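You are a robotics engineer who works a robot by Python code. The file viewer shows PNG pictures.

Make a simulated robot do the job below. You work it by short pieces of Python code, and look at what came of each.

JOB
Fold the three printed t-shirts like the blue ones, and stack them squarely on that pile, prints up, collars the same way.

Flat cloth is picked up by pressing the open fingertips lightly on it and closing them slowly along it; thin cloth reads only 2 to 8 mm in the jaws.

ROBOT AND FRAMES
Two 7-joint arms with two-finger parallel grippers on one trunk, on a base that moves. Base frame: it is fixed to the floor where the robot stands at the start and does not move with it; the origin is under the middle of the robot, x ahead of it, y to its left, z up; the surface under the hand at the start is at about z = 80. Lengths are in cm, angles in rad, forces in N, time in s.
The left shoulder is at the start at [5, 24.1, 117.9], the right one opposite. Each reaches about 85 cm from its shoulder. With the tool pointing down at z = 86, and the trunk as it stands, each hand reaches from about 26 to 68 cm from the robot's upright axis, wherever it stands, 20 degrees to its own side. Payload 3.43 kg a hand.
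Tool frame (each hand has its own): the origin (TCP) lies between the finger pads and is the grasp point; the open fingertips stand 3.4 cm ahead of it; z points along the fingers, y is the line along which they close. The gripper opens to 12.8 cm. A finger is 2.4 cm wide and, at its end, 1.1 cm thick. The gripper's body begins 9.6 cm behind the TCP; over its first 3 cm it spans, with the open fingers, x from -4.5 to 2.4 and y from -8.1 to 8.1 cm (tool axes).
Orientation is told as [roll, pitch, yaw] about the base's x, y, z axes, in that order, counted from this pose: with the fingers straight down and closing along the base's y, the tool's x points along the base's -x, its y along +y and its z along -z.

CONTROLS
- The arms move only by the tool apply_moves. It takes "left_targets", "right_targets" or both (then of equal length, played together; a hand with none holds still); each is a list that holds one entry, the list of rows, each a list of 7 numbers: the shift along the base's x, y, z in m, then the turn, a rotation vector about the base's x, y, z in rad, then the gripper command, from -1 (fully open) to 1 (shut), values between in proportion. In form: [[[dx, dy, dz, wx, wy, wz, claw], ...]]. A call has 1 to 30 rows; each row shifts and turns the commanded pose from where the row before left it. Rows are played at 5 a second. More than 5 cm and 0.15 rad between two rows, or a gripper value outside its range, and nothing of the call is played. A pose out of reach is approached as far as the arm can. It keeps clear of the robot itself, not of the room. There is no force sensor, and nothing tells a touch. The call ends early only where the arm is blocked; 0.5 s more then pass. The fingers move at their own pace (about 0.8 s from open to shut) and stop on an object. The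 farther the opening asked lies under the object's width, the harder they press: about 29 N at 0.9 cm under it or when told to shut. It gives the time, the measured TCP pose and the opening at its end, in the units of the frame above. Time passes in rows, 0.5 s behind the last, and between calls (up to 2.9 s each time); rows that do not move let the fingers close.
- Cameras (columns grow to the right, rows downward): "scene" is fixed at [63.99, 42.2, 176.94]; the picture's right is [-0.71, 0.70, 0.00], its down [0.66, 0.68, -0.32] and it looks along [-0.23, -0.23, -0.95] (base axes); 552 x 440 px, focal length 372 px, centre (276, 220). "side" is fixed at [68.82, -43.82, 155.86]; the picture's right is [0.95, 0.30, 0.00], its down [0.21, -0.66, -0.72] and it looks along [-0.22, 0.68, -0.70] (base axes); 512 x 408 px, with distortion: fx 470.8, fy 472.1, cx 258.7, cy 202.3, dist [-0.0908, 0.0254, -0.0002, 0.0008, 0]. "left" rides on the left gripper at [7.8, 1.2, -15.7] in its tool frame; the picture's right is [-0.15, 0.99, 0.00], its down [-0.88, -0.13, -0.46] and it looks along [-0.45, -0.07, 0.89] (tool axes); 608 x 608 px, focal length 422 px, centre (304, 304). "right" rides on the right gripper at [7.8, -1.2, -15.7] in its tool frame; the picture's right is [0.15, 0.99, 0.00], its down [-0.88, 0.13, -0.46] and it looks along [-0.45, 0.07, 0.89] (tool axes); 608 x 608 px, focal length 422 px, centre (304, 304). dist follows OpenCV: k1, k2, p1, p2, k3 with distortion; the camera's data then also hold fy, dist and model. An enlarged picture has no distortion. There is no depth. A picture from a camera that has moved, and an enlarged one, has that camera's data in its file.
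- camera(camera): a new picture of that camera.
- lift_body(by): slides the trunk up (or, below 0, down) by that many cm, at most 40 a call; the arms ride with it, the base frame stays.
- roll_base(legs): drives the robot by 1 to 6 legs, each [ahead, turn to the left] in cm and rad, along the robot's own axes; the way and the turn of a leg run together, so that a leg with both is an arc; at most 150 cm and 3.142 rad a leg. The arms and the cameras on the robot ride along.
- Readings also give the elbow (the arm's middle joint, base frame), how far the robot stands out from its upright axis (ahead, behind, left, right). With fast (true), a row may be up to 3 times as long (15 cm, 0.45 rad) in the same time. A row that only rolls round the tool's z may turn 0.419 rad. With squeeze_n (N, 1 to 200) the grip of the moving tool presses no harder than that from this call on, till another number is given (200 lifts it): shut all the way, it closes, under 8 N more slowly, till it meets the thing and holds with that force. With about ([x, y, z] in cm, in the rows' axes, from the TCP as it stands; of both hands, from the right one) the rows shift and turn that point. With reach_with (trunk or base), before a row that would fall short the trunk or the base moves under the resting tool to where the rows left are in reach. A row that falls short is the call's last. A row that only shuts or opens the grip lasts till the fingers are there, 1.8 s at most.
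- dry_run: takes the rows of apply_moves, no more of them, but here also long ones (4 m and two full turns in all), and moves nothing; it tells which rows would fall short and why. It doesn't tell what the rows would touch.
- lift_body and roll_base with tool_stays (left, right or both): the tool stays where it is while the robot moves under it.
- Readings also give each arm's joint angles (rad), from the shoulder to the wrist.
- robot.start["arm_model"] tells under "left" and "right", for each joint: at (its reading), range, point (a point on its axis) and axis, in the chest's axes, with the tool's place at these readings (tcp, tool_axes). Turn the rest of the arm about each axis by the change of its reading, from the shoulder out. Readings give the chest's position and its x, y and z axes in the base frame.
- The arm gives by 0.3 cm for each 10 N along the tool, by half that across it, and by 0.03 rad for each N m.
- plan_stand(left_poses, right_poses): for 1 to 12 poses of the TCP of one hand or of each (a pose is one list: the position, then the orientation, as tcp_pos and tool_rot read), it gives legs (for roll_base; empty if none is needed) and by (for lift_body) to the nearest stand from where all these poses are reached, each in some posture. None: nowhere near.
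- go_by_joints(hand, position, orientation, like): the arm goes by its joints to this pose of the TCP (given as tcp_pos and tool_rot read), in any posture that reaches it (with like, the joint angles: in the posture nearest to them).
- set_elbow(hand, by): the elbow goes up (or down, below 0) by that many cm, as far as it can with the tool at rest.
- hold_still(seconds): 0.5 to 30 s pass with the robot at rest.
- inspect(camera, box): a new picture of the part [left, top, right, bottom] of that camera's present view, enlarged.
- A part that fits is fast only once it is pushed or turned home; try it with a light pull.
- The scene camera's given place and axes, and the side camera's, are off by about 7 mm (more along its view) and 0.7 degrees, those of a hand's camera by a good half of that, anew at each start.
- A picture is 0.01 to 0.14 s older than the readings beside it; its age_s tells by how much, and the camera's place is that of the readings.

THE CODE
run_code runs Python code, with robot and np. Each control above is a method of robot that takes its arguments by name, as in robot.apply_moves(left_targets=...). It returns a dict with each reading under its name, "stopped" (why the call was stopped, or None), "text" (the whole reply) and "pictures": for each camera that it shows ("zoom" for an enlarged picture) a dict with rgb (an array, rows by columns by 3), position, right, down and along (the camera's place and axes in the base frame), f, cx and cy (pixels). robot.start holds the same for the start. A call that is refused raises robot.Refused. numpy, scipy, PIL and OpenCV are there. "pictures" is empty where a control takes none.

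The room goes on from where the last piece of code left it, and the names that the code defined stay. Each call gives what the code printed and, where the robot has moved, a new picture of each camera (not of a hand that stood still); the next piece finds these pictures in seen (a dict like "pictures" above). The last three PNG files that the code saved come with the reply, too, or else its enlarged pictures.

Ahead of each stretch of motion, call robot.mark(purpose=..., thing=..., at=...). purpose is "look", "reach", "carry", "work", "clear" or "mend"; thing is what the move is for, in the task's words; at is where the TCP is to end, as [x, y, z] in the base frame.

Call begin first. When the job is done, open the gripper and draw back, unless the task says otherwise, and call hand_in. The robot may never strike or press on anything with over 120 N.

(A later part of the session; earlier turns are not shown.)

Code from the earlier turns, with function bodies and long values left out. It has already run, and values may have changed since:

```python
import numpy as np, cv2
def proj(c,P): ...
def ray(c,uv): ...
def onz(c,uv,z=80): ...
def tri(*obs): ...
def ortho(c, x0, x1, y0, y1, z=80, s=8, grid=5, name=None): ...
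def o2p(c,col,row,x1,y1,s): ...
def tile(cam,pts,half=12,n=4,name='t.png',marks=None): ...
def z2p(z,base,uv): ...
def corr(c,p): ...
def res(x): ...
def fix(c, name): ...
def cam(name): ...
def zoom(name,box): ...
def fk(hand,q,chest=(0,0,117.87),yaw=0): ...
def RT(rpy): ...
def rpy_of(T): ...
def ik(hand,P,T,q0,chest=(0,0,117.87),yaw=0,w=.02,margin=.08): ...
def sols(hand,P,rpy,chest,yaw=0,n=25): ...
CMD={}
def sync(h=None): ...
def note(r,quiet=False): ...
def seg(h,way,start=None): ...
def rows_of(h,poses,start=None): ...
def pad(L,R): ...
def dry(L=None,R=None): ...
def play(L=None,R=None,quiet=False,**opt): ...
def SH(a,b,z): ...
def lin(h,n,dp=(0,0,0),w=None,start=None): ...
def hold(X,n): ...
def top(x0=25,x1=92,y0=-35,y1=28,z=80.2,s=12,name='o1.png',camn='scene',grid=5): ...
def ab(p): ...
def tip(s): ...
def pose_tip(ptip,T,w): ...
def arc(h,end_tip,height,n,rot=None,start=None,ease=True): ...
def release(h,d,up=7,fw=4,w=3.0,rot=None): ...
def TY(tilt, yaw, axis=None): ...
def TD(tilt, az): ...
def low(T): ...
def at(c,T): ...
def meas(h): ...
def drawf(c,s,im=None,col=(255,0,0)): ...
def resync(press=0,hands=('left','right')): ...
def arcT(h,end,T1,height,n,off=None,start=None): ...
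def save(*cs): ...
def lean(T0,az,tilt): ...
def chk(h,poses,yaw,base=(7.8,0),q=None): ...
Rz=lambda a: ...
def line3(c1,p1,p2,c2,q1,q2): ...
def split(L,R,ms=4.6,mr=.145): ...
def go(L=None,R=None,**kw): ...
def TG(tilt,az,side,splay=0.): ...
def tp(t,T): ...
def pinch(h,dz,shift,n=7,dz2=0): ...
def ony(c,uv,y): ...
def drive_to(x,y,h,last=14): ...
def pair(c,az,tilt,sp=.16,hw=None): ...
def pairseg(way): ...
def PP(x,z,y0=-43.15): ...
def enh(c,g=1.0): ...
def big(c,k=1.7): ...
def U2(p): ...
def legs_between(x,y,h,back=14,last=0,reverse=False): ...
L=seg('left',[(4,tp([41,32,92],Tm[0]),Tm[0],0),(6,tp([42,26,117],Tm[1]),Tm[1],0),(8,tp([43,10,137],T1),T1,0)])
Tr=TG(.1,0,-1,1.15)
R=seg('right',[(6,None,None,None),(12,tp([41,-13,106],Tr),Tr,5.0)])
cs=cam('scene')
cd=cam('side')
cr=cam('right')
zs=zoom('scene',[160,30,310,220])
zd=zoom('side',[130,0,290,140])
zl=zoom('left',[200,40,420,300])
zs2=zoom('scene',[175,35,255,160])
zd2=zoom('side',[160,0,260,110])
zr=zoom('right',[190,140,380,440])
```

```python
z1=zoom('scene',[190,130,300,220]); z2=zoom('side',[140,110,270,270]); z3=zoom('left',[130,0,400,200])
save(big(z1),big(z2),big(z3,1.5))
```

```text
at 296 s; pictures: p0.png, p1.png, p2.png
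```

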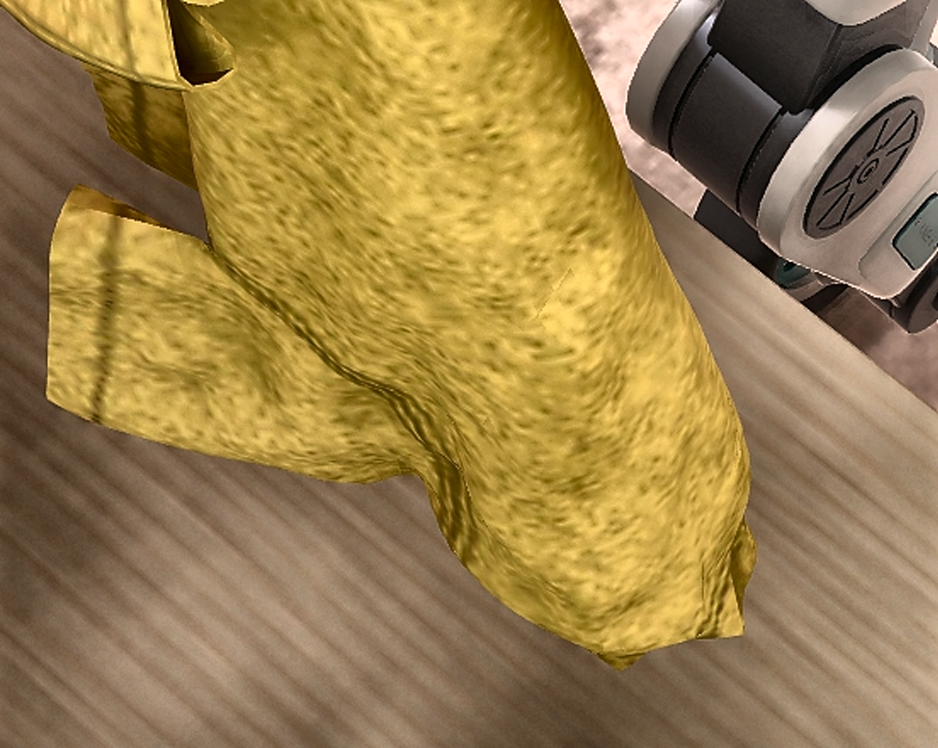

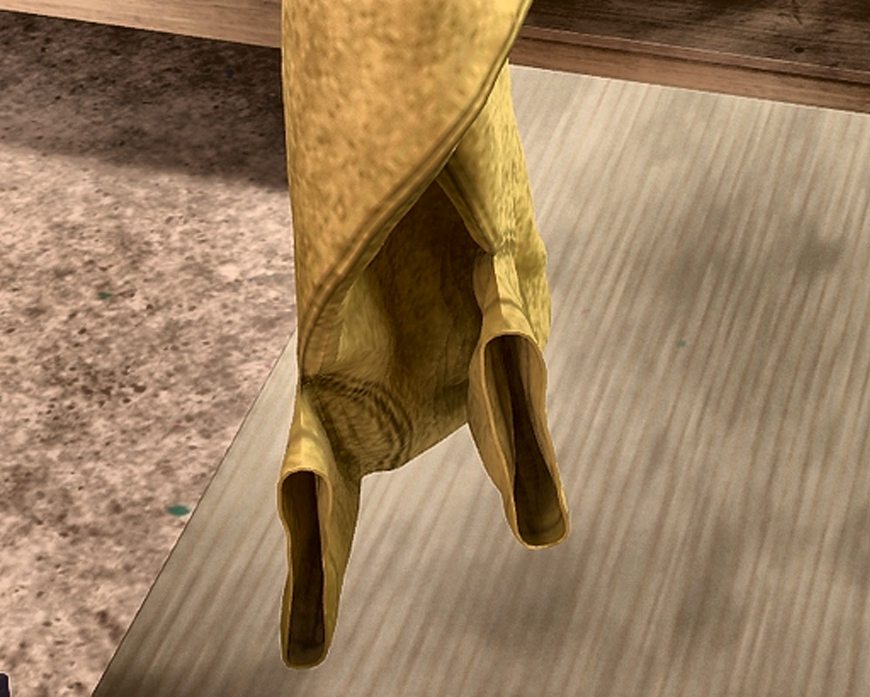

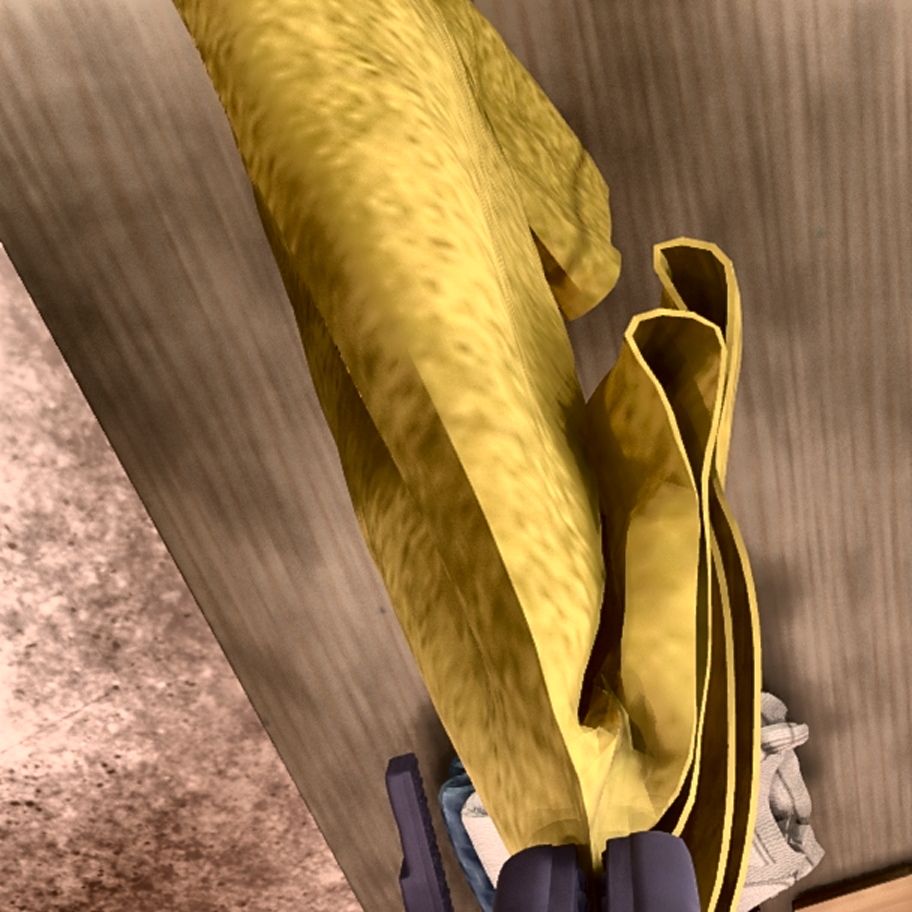

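```python
print(tri((z1,(48/1.7,398/1.7)),(z2,(545/1.7,545/1.7))))
print(onz(z1,(620/1.7,665/1.7),90),onz(z1,(742/1.7,635/1.7),90))
print(proj(z2,[[43,18,90],[42,20,95]])*1.7)
z1b=zoom('scene',[245,175,295,215]); z2b=zoom('side',[175,150,235,215])
def gam(c,g=.5,k=1.7):
    im=c['rgb'].astype(np.float32)/255
    lab=cv2.cvtColor((im**g*255).astype(np.uint8),cv2.COLOR_RGB2LAB)
    lab[...,0]=cv2.createCLAHE(4,(4,4)).apply(lab[...,0])
    return cv2.resize(cv2.cvtColor(lab,cv2.COLOR_LAB2RGB),None,fx=k,fy=k,interpolation=cv2.INTER_CUBIC)
save(gam(z1b,.9),gam(z2b,.5))
```

```text
(array([49.62,  3.46, 99.09]), [0.35, 0.35])
[41.76 17.52 90.  ] [38.45 19.35 90.  ]
[[535.29 422.03]
 [524.84 307.55]]
at 296 s; pictures: p0.png, p1.png
```

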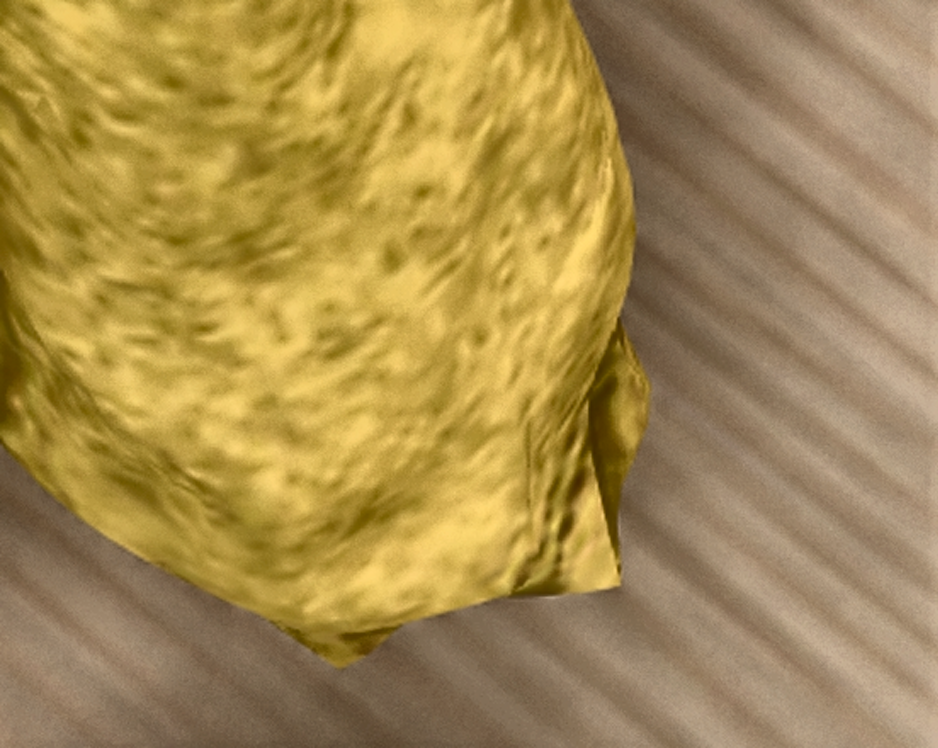

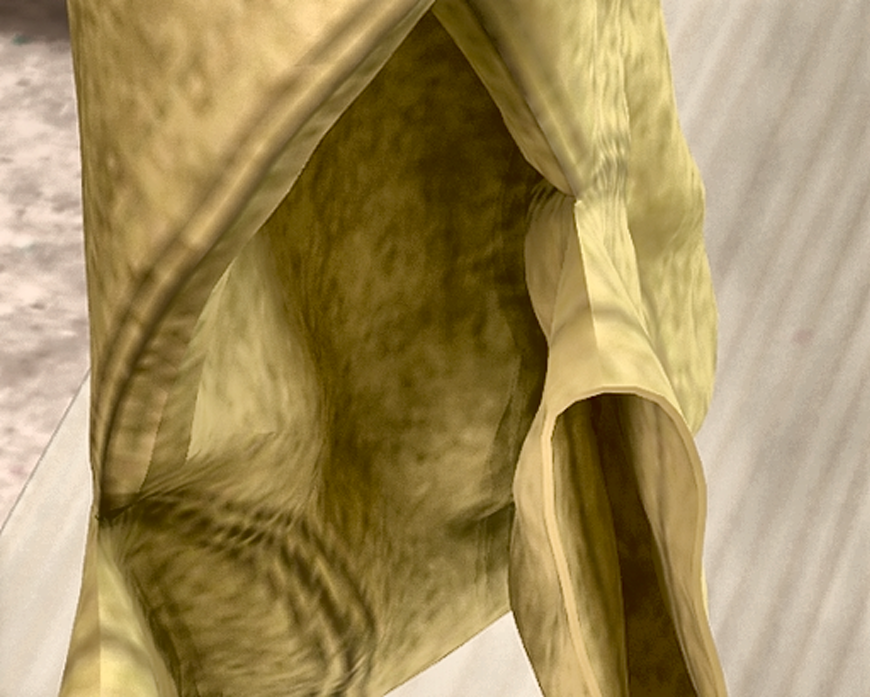

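```python
resync(hands=('left',)); CMD['left']['w']=0
def yawT(y,az=0,tilt=0): return lean(RT([0,0,np.radians(y)]),np.radians(az),tilt)
for yend,pos,az,tl in [(-250,[43,10,131],-30,.2),(-240,[43,12,131],-30,.3),(-255,[43,12,131],-30,.3),(30,[48,10,131],-30,.3)]:
    ys=np.linspace(-90,yend,4)[1:]
    p0=tip(CMD['left'])
    way=[]
    for k,y in enumerate(ys):
        T=yawT(y,az,tl); f=(k+1)/3
        way.append((6,tp(p0+(np.array(pos)-p0)*f,T),T,0))
    L=seg('left',way); print(yend,pos); dry(*split(L,None))
```

```text
-250 [43, 10, 131]
left n 36 max step 0.19 0.082
left hand would fall short: row 5, 6, 7, 8, 24, 25, 26, 27, 28, 29, 30 (row 5: joint 5, 6 at its end (1 is at the shoulder); short by 0.3 cm and 0.07 rad; another posture of the arm reaches the last pose; with reach_with the robot looks for a place from which the rows are in reach)
-240 [43, 12, 131]
left n 36 max step 0.17 0.078
left hand would fall short: row 27, 28, 29, 30 (row 27: joint 6, 7 at its end (1 is at the shoulder); short by 0.1 cm and 0.07 rad; another posture of the arm reaches the last pose; with reach_with the robot looks for a place from which the rows are in reach)
-255 [43, 12, 131]
left n 36 max step 0.17 0.085
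left hand would fall short: row 24, 25, 26, 27, 28, 29, 30 (row 24: joint 6, 7 at its end (1 is at the shoulder); short by 0.1 cm and 0.07 rad; another posture of the arm reaches the last pose; with reach_with the robot looks for a place from which the rows are in reach)
30 [48, 10, 131]
left n 18 max step 0.42 0.127
every row is in reach
at 296 s; pictures: scene, side
```

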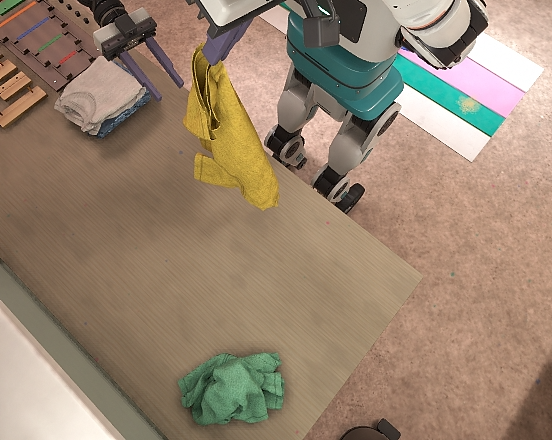

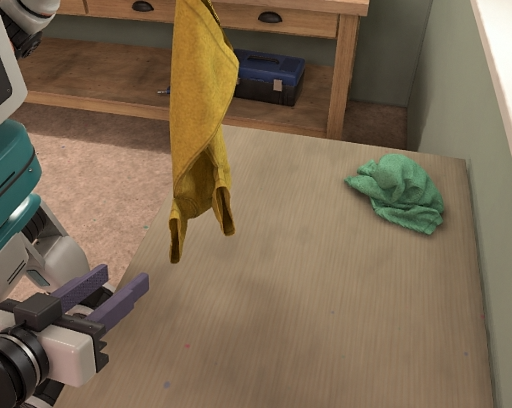

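```python
p0=tip(CMD['left']); pos=np.array([47,12,131.5])
way=[]
for k,y in enumerate(np.linspace(-95,65,5)[1:]):
    T=yawT(y,[-60,-35,-20,-10][k],[.4,.35,.3,.3][k]); f=(k+1)/4
    way.append((5,tp(p0+(pos-p0)*f,T),T,0))
L=hold(seg('left',way),2)
def TH(az,el=0.):
    """right hand, fingers along azimuth az, el below horizontal, jaws level, camera underneath"""
    return TG(0,np.radians(az-90),-1,np.pi/2-el)
Tr=TH(70,.12)
resync(hands=('right',))
R=seg('right',[(20,tp([37.5,-3,121],Tr),Tr,3.5)])
robot.mark(purpose='reach',thing='hem corner of the hanging yellow t-shirt',at=list(R[-1]['p'].round(1)))
r=go(L,R)
robot.hold_still(seconds=1.0)
cs=cam('scene'); cd=cam('side'); cr=cam('right'); cl=cam('left')
save(big(cs),big(cd),big(cr))
```

```text
left n 22 max step 0.32 0.138
right n 22 max step 0.89 0.023
every row is in reach
t 300.6 stop None base [-7.54, 0.48, 0.036] chest [-7.15, 0.17, 118.14]
  left [46.08, 12.22, 134.77] [-0.289, -0.075, 1.148] open 0.27 | cmd [ 46.01  12.17 134.75] q [ 2.42  0.12 -1.85  0.7   2.14 -1.83  1.71]
  right [36.34, -6.13, 121.42] [-0.013, -1.448, 1.236] open 3.57 | cmd [ 36.35  -6.17 121.41] q [ 1.51  1.24 -1.28  2.22  2.27 -0.38 -0.57]
at 302 s; pictures: scene, right, left, side, p0.png, p1.png, p2.png
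```

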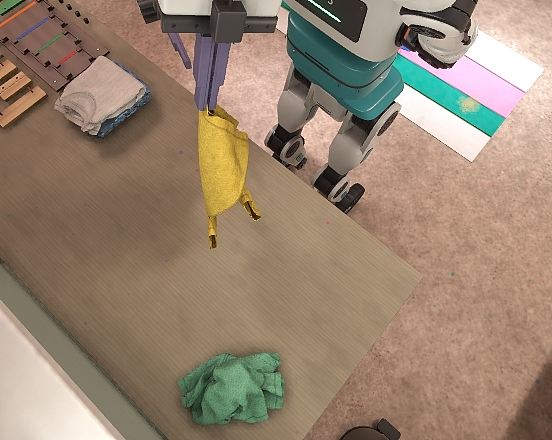

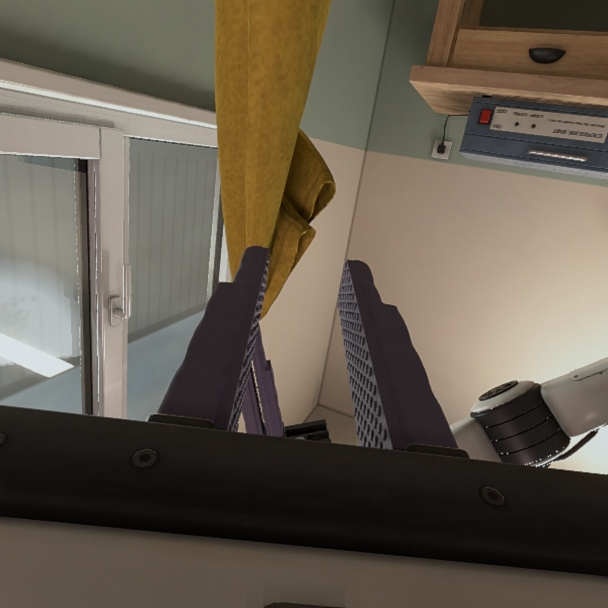

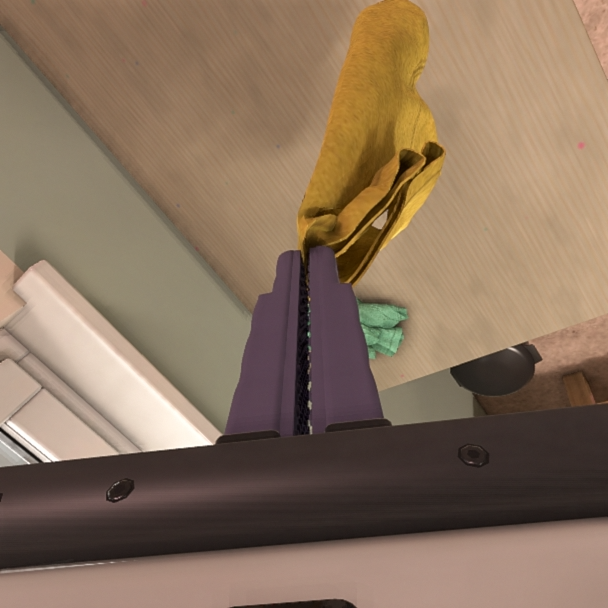

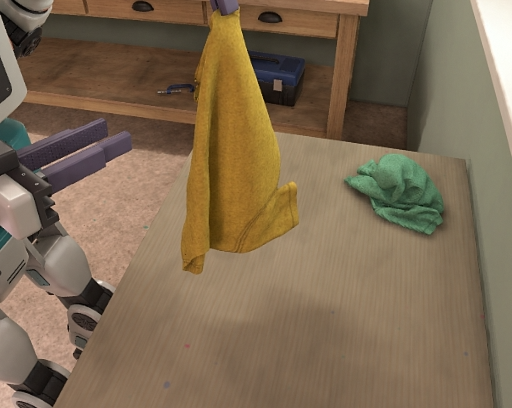

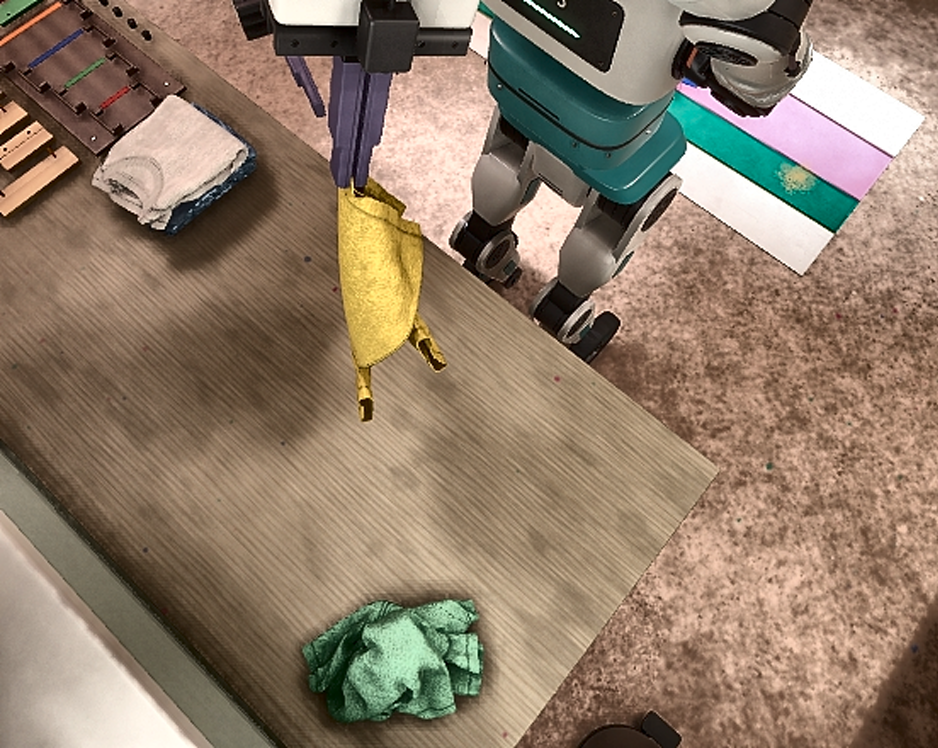

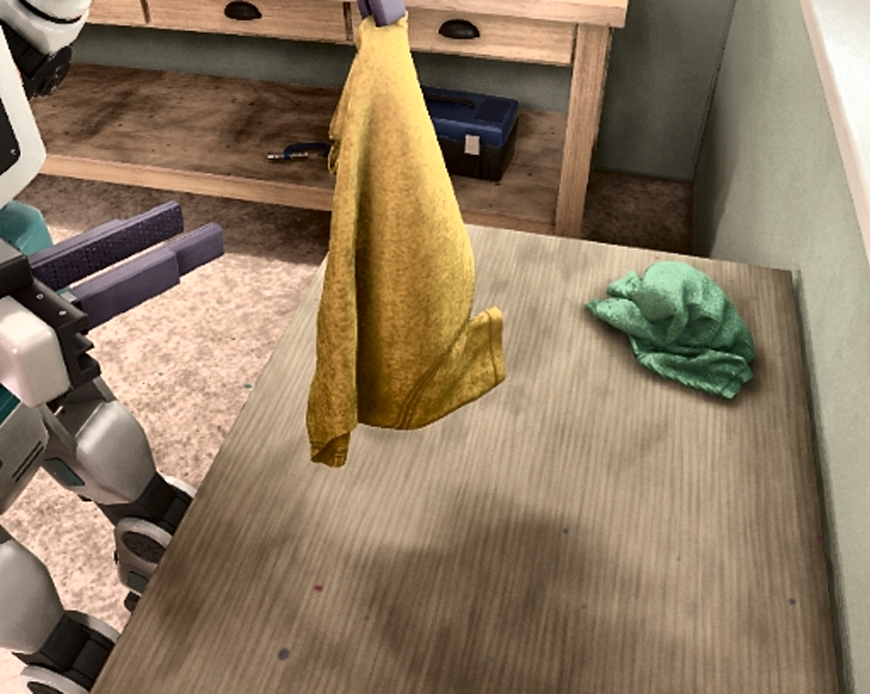

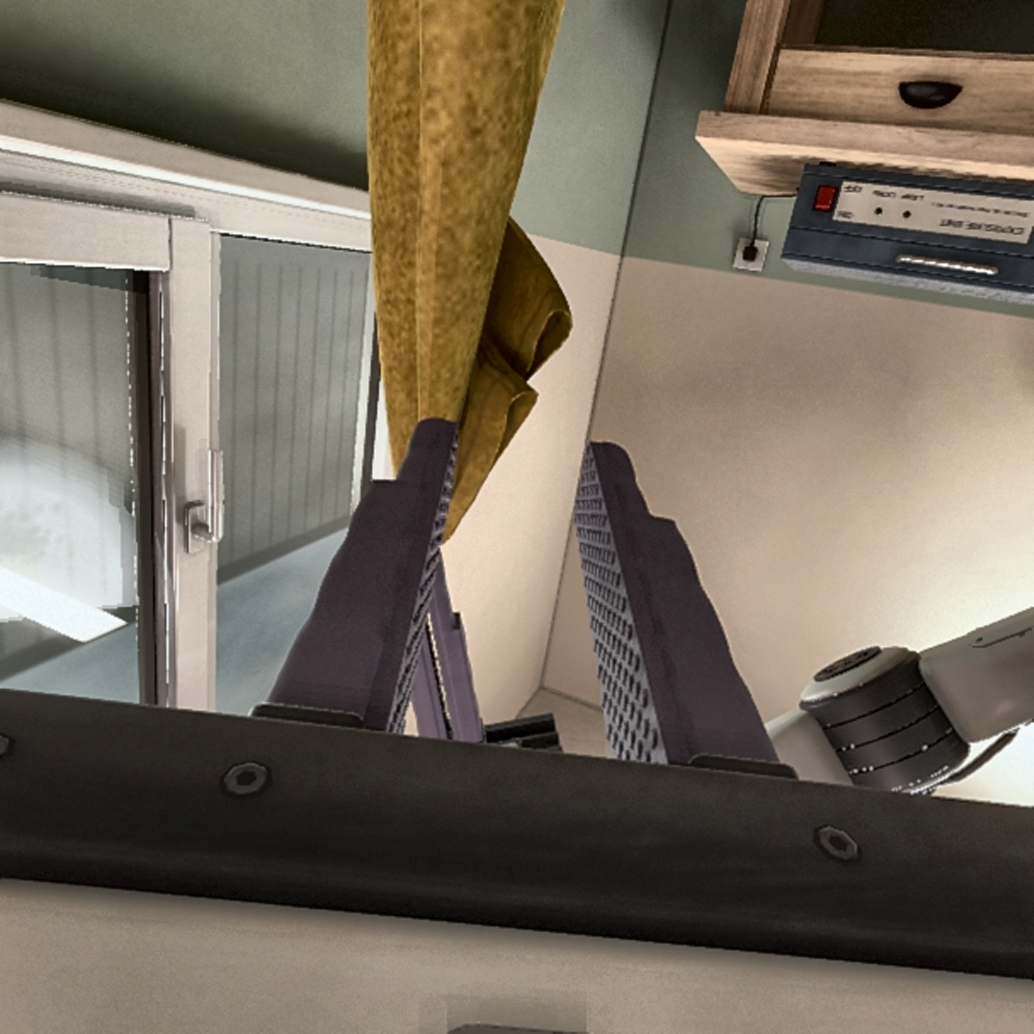

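```python
za=zoom('side',[165,200,265,280]); zl=zoom('left',[290,110,470,300]); zr=zoom('right',[230,110,390,330])
save(gam(za,.7),gam(zl,.9,1.5),gam(zr,.6,1.5))
```

```text
at 302 s; pictures: p0.png, p1.png, p2.png
```

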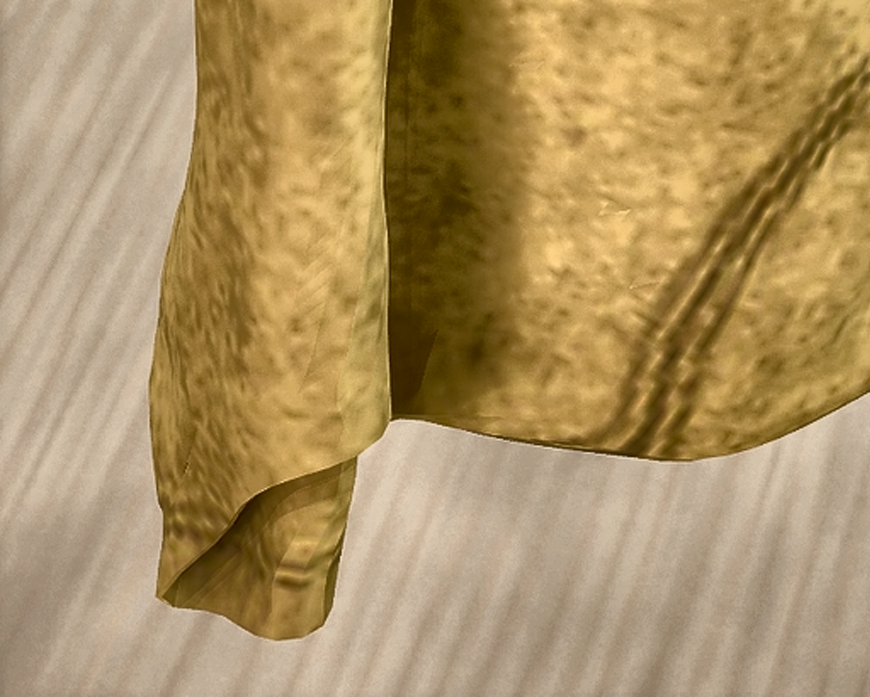

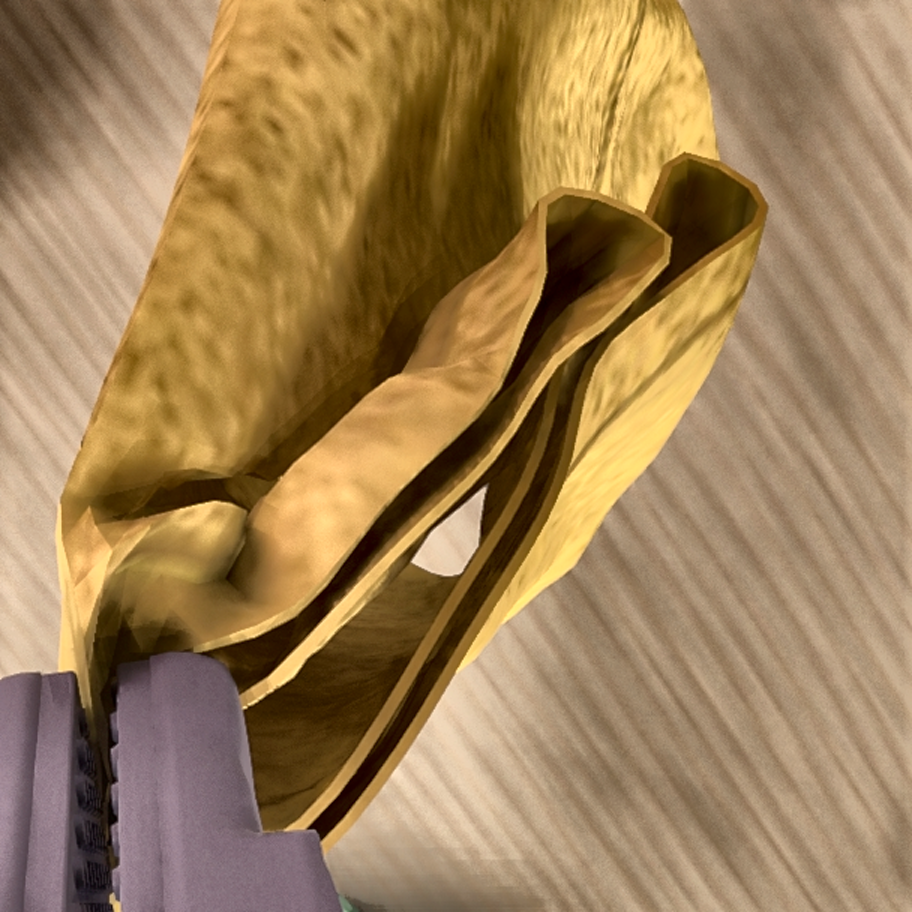

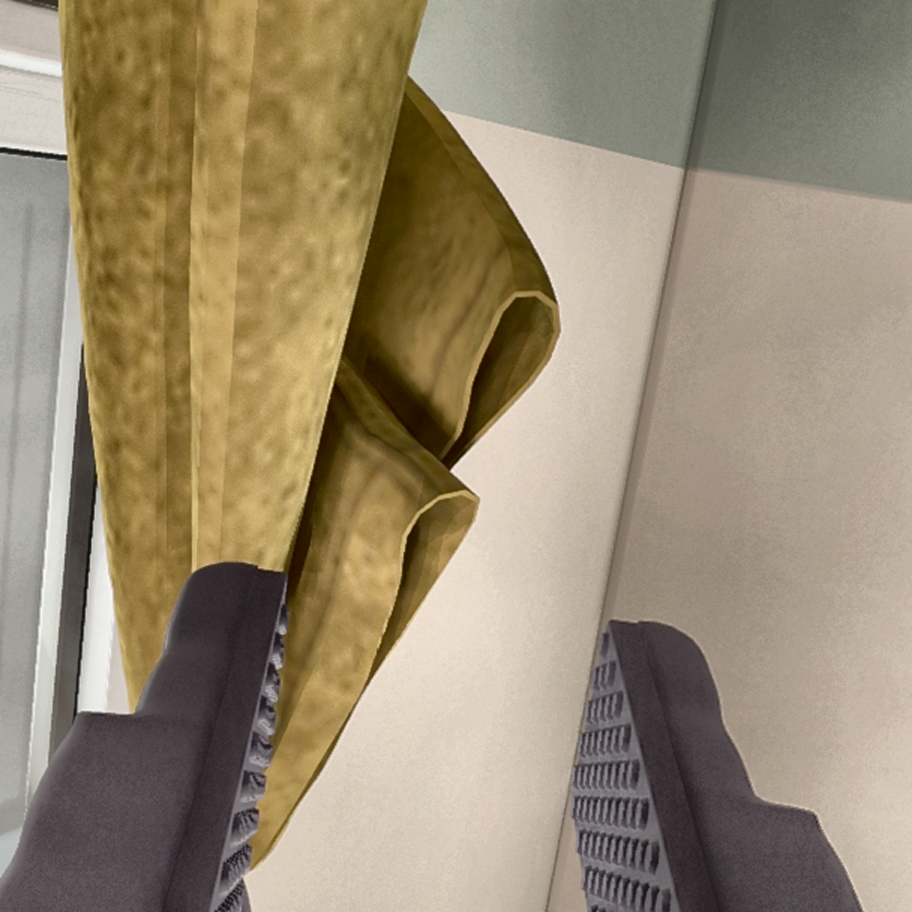

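```python
k=1.5
P=lambda u,v:(u/k,v/k)
A=tri((zl,P(610,203)),(zr,P(447,495))); print('A seam tip',A)
print('A near side',tri((zl,P(545,205)),(zr,P(412,520))),'A far side',tri((zl,P(668,240)),(zr,P(477,497))))
print('B tip',tri((zl,P(725,165)),(zr,P(530,293))))
print('B near',tri((zl,P(675,160)),(zr,P(495,320))),'B far',tri((zl,P(766,207)),(zr,P(558,320))))
# A hem near layer
for ul in [(545,275),(500,385),(400,490),(300,610)]:
    pts=[onz(zl,P(*ul),z) for z in np.arange(121,131,1.)]
    print(ul,[ (p.round(1).tolist(),(proj(zr,[p])[0]*k).round().tolist()) for p in pts][::2])
print(tip(meas('left')),tip(meas('right')))
```

```text
A seam tip (array([ 42.2 ,  11.36, 121.29]), [0.07, 0.07])
A near side (array([ 42.75,  10.9 , 121.85]), [0.13, 0.13]) A far side (array([ 41.79,  12.12, 121.34]), [0.06, 0.06])
B tip (array([ 41.38,  12.41, 117.29]), [0.04, 0.04])
B near (array([ 41.85,  11.89, 117.87]), [0.03, 0.03]) B far (array([ 41.01,  13.13, 117.75]), [0.04, 0.04])
(545, 275) [([43.4, 11.8, 121.0], [395.0, 465.0]), ([43.0, 11.4, 123.0], [392.0, 570.0]), ([42.6, 11.0, 125.0], [390.0, 673.0]), ([42.2, 10.6, 127.0], [388.0, 775.0]), ([41.8, 10.2, 129.0], [386.0, 876.0])]
(500, 385) [([44.6, 12.8, 121.0], [358.0, 449.0]), ([44.1, 12.3, 123.0], [359.0, 552.0]), ([43.6, 11.9, 125.0], [359.0, 653.0]), ([43.1, 11.4, 127.0], [360.0, 755.0]), ([42.6, 10.9, 129.0], [360.0, 855.0])]
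(400, 490) [([46.6, 13.5, 121.0], [286.0, 429.0]), ([45.9, 12.9, 123.0], [292.0, 530.0]), ([45.3, 12.4, 125.0], [298.0, 631.0]), ([44.6, 11.9, 127.0], [303.0, 732.0]), ([44.0, 11.4, 129.0], [309.0, 832.0])]
(300, 610) [([48.8, 14.4, 121.0], [211.0, 406.0]), ([48.0, 13.8, 123.0], [222.0, 505.0]), ([47.2, 13.2, 125.0], [233.0, 605.0]), ([46.4, 12.6, 127.0], [244.0, 705.0]), ([45.6, 12.0, 129.0], [255.0, 806.0])]
[ 47.06  12.05 131.52] [ 37.49  -2.96 121.  ]
at 302 s; pictures: none, as the robot has not moved
```

```python
def on_poly(c1,uv,c2,poly):
    best=None
    for a,b in zip(poly[:-1],poly[1:]):
        for t in np.linspace(0,1,40):
            q=np.array(a)*(1-t)+np.array(b)*t
            p,e=tri((c1,uv),(c2,tuple(q)))
            from numpy.linalg import norm
            d=norm(proj(c1,[p])[0]-uv)+norm(proj(c2,[p])[0]-q)
            if best is None or d<best[0]: best=(d,p,q)
    return best
pb=[P(766,207),P(700,270),P(600,350),P(575,450),P(530,560),P(430,720)]
pbn=[P(675,160),P(650,215),P(640,290),P(560,370),P(530,480),P(440,610)]
pa=[P(668,240),P(630,300),P(550,365),P(490,460),P(400,545),P(250,700)]
az=np.radians(28); e1=np.array([np.cos(az),np.sin(az),0]); e2=np.array([-e1[1],e1[0],0]); A0=np.array([42.2,11.36,121.29])
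for name,uvs,pl in [('B out',[(558,320),(510,400),(455,465)],pb),('A far',[(477,497),(430,580),(375,670),(310,780),(258,860)],pa)]:
    for uv in uvs:
        d,p,q=on_poly(zr,np.array(P(*uv)),zl,pl); print(name,round(d,1),p.round(1),(q*k).round(),'along',round((p-A0)@e1,1),'lat',round((p-A0)@e2,1))
# body edge at the height of the corner
for uv in [(400,200),(330,330),(450,100),(250,440)]:
    p=onz(zl,P(*uv),121.5); print(uv,p.round(1),round((p-A0)@e1,1),round((p-A0)@e2,1))
for uv in [(300,500),(330,400),(285,600)]:
    print(uv,[ ( lambda p:(round((p-A0)@e1,1),round((p-A0)@e2,1),round(p[2],1)))(ony(zr,P(*uv),y)) for y in (8,9,10,11)])
```

```text
B out 3.3 [ 41.   13.1 117.8] [766. 207.] along -0.2 lat 2.1
B out 0.4 [ 41.6  13.  119.4] [719. 252.] along 0.3 lat 1.7
B out 0.5 [ 42.5  12.9 120.9] [649. 311.] along 1.0 lat 1.2
A far 5.3 [ 41.8  12.1 121.3] [668. 240.] along -0.0 lat 0.9
A far 0.6 [ 42.5  12.2 123.2] [616. 312.] along 0.6 lat 0.6
A far 0.4 [ 43.3  12.  125.3] [532. 394.] along 1.3 lat 0.1
A far 0.2 [ 44.4  12.1 128.1] [412. 534.] along 2.3 lat -0.4
A far 0.3 [ 45.3  12.  130.2] [296. 652.] along 3.1 lat -0.9
(400, 200) [ 44.5   9.9 121.5] 1.4 -2.3
(330, 330) [ 46.1  10.9 121.5] 3.3 -2.2
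(450, 100) [ 43.4   9.2 121.5] 0.0 -2.4
(250, 440) [ 47.9  11.7 121.5] 5.2 -2.4
(300, 500) [(np.float64(-0.1), np.float64(-3.8), np.float64(121.3)), (np.float64(0.7), np.float64(-3.1), np.float64(121.5)), (np.float64(1.6), np.float64(-2.4), np.float64(121.7)), (np.float64(2.3), np.float64(-1.6), np.float64(121.9))]
(330, 400) [(np.float64(-0.4), np.float64(-3.6), np.float64(119.5)), (np.float64(0.4), np.float64(-2.9), np.float64(119.6)), (np.float64(1.2), np.float64(-2.2), np.float64(119.7)), (np.float64(2.0), np.float64(-1.5), np.float64(119.9))]
(285, 600) [(np.float64(-0.1), np.float64(-3.8), np.float64(123.2)), (np.float64(0.7), np.float64(-3.1), np.float64(123.5)), (np.float64(1.6), np.float64(-2.4), np.float64(123.8)), (np.float64(2.4), np.float64(-1.7), np.float64(124.0))]
at 302 s; pictures: none, as the robot has not moved
```

```python
el=.35
Tr=TH(30,el); et=Tr[:,2]; eh=np.cross(et,e2); eh/=np.linalg.norm(eh)
if eh[2]<0: eh=-eh
e2=np.cross(eh,et); print(et,eh,e2)
Q=lambda t,l,h:A0+t*et+l*e2+h*eh
resync(hands=('right',))
R=seg('right',[(6,tp(Q(-6.5,-3,-1.7),TH(42,.28)),TH(42,.28),1.0),(5,tp(Q(-2.0,-.7,-1.7),Tr),Tr,0.)])
robot.mark(purpose='reach',thing='upper hem corner of the hanging yellow t-shirt',at=list(tp(Q(3,0,1.2),Tr).round(1)))
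r=go(None,R)
zl2=zoom('left',[290,90,490,300]); zr2=zoom('right',[200,130,400,370])
save(gam(zl2,.9,1.5),gam(zr2,.6,1.5))
```

```text
[ 0.81  0.47 -0.34] [0.3  0.16 0.94] [-0.5   0.87  0.01]
right n 11 max step 1.94 0.086
every row is in reach
t 305.0 stop None base [-7.54, 0.48, 0.036] chest [-7.24, 0.22, 118.21]
  left [46.04, 12.23, 134.8] [-0.289, -0.075, 1.146] open 0.27 | cmd [ 46.01  12.17 134.75] q [ 2.42  0.12 -1.85  0.7   2.14 -1.83  1.7 ]
  right [37.54, 8.13, 121.46] [-0.003, -1.228, 0.521] open 0.0 | cmd [ 37.64   7.94 121.54] q [ 1.98  0.36 -1.49  2.22  0.78 -1.37  1.55]
at 305 s; pictures: scene, right, side, p0.png, p1.png
```

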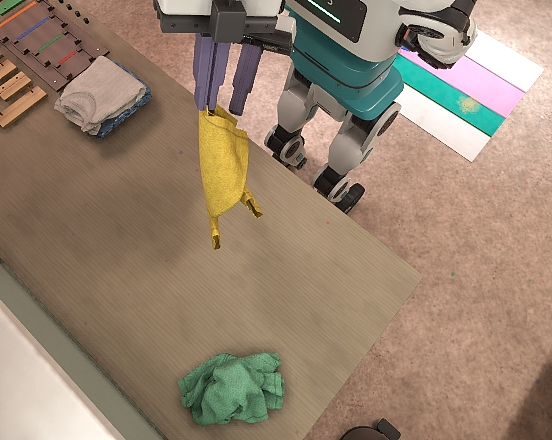

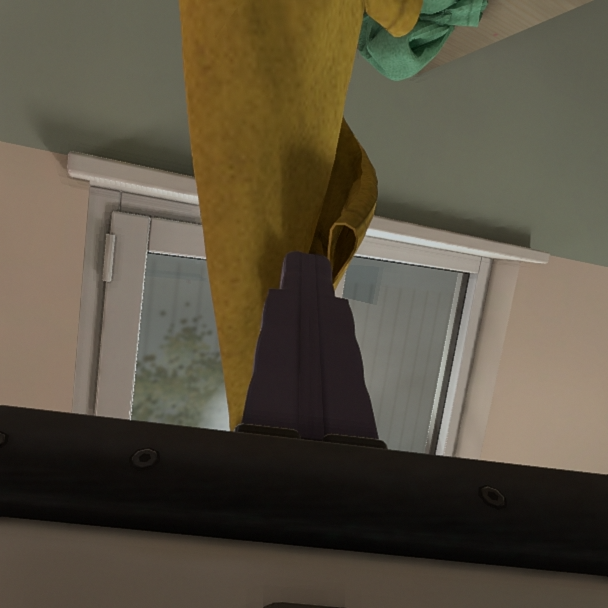

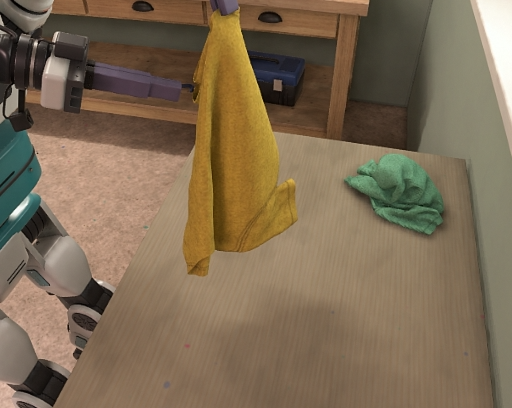

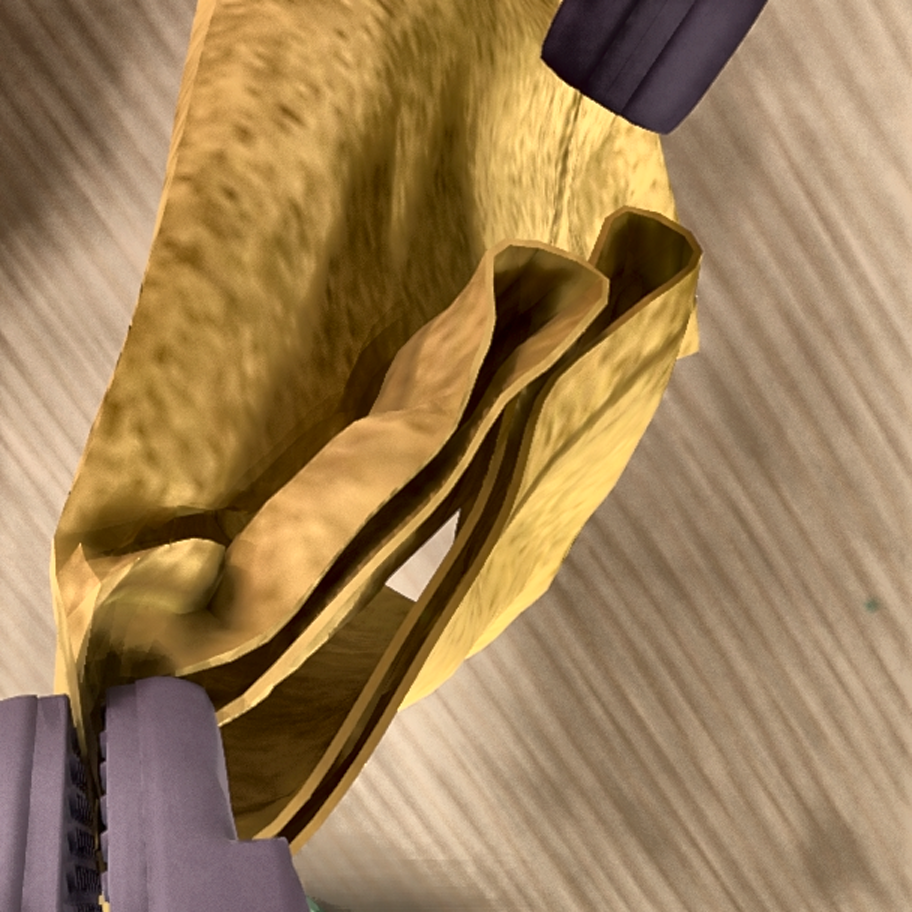

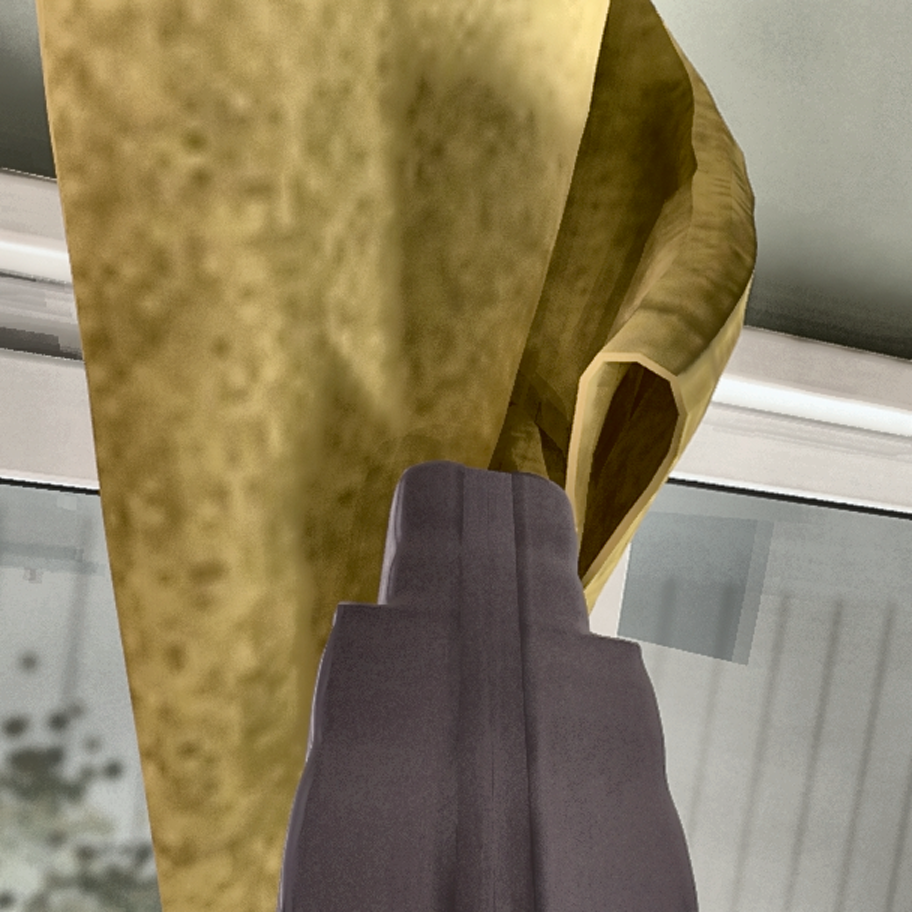

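```python
R=seg('right',[(5,tp(Q(3.0,-.65,-1.8),Tr),Tr,0.)])
R+=seg('right',[(4,tp(Q(3.1,.45,-1.8),Tr),Tr,2.6)],start=R[-1])
r=go(None,hold(R,1))
zl2=zoom('left',[290,90,490,300]); zr2=zoom('right',[200,130,400,370])
save(gam(zl2,.9,1.5),gam(zr2,.6,1.5))
```

```text
right n 10 max step 1.0 0.0
every row is in reach
t 307.4 stop None base [-7.54, 0.48, 0.036] chest [-7.23, 0.22, 118.16]
  left [46.05, 12.22, 134.79] [-0.289, -0.075, 1.146] open 0.27 | cmd [ 46.01  12.17 134.75] q [ 2.42  0.11 -1.85  0.69  2.14 -1.83  1.7 ]
  right [41.16, 11.4, 119.6] [-0.005, -1.226, 0.521] open 2.59 | cmd [ 41.19  11.32 119.71] q [ 1.92  0.27 -1.55  2.06  0.7  -1.3   1.53]
at 308 s; pictures: scene, right, side, p0.png, p1.png
```

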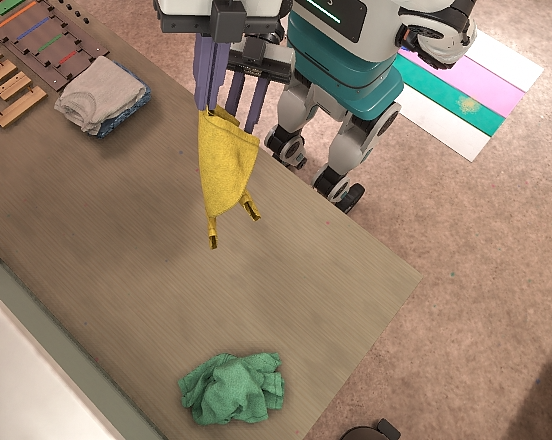

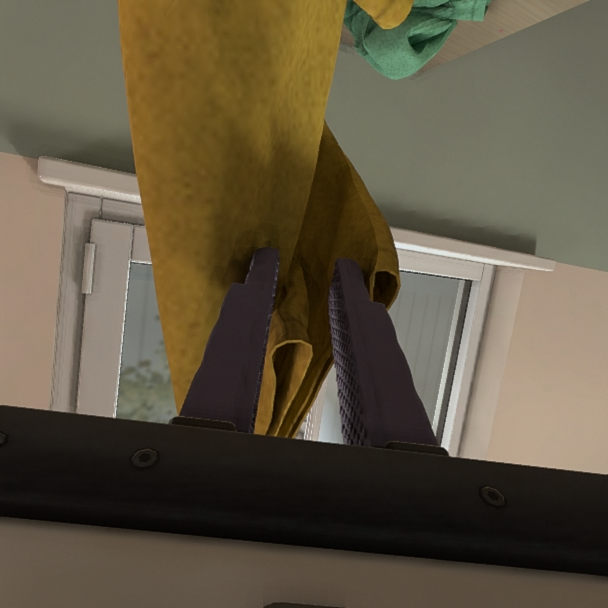

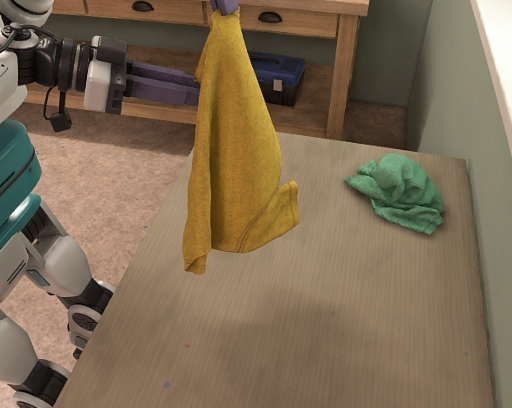

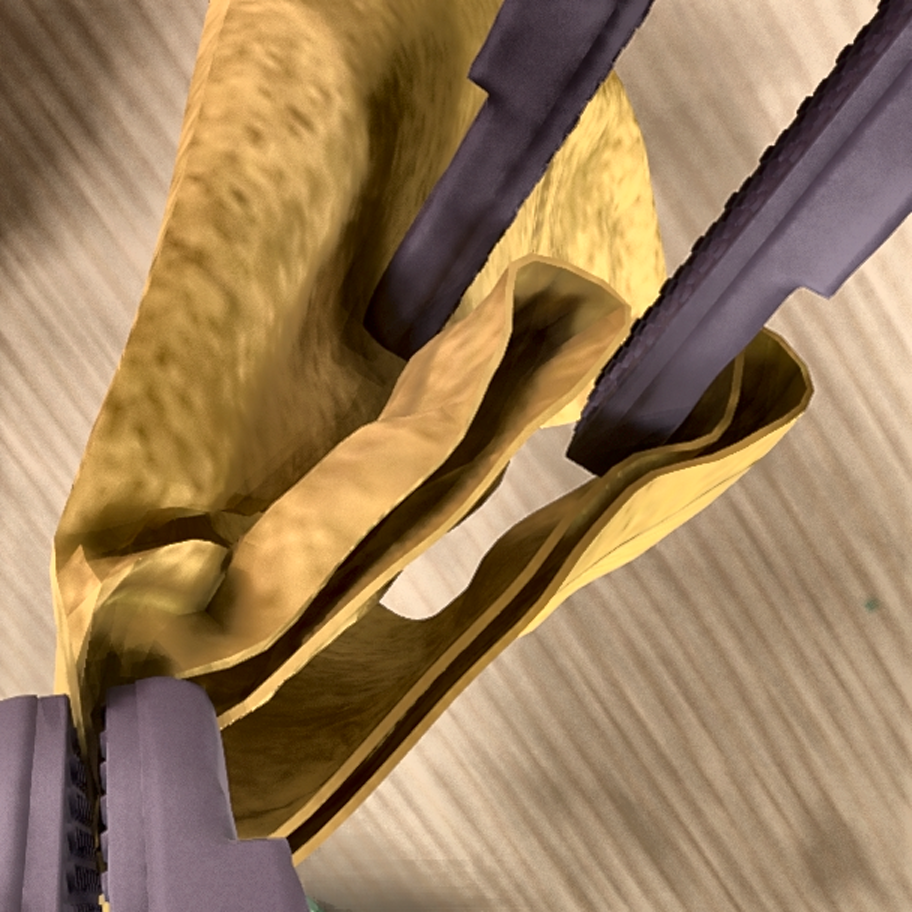

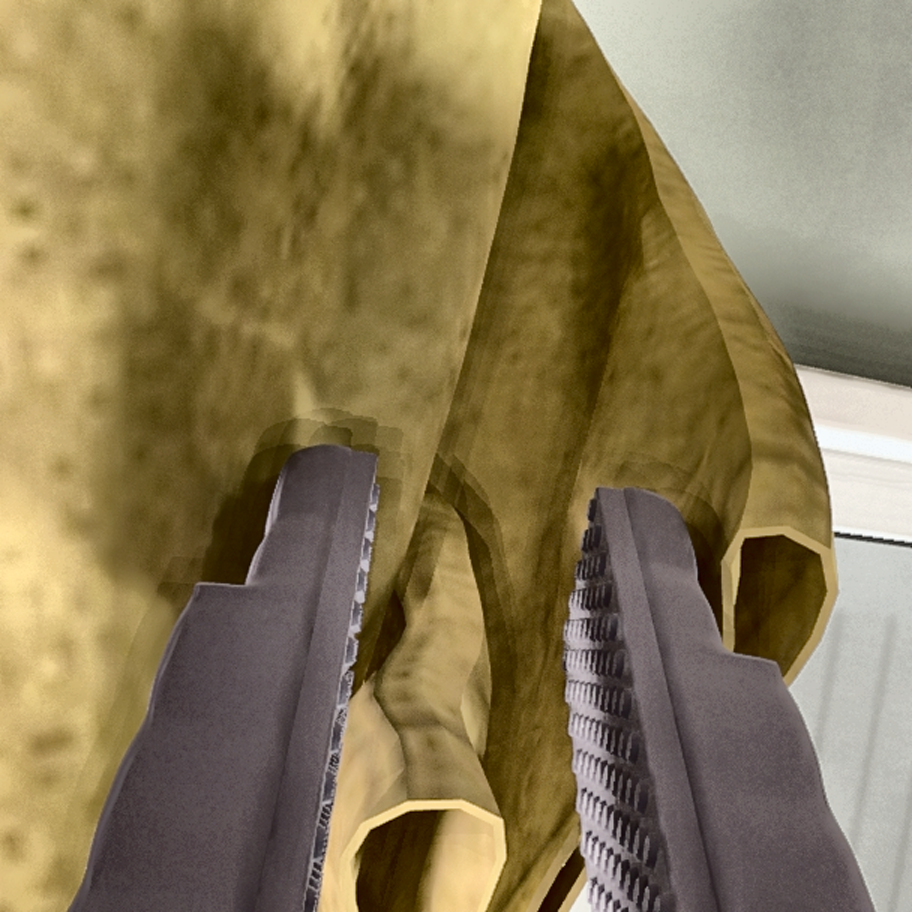

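```python
R=seg('right',[(2,tp(Q(3.0,.25,-1.2),Tr),Tr,3.0),(4,tp(Q(3.0,.25,1.15),Tr),Tr,3.0)])
R+=seg('right',[(5,tp(Q(3.0,0,1.15),Tr),Tr,0.)],start=R[-1])
r=go(None,hold(R,2))
zl2=zoom('left',[290,90,490,300]); zr2=zoom('right',[200,130,400,370])
save(gam(zl2,.9,1.5),gam(zr2,.6,1.5))
```

```text
right n 13 max step 0.73 0.0
every row is in reach
t 313.3 stop None base [-7.54, 0.48, 0.036] chest [-7.26, 0.26, 117.99]
  left [46.05, 12.22, 134.78] [-0.289, -0.075, 1.146] open 0.27 | cmd [ 46.01  12.17 134.75] q [ 2.42  0.11 -1.85  0.69  2.14 -1.83  1.7 ]
  right [42.08, 11.37, 122.46] [0.002, -1.231, 0.515] open 0.27 | cmd [ 42.22  11.36 122.51] q [ 1.96  0.28 -1.51  2.    0.77 -1.26  1.47]
at 313 s; pictures: scene, right, side, p0.png, p1.png
```

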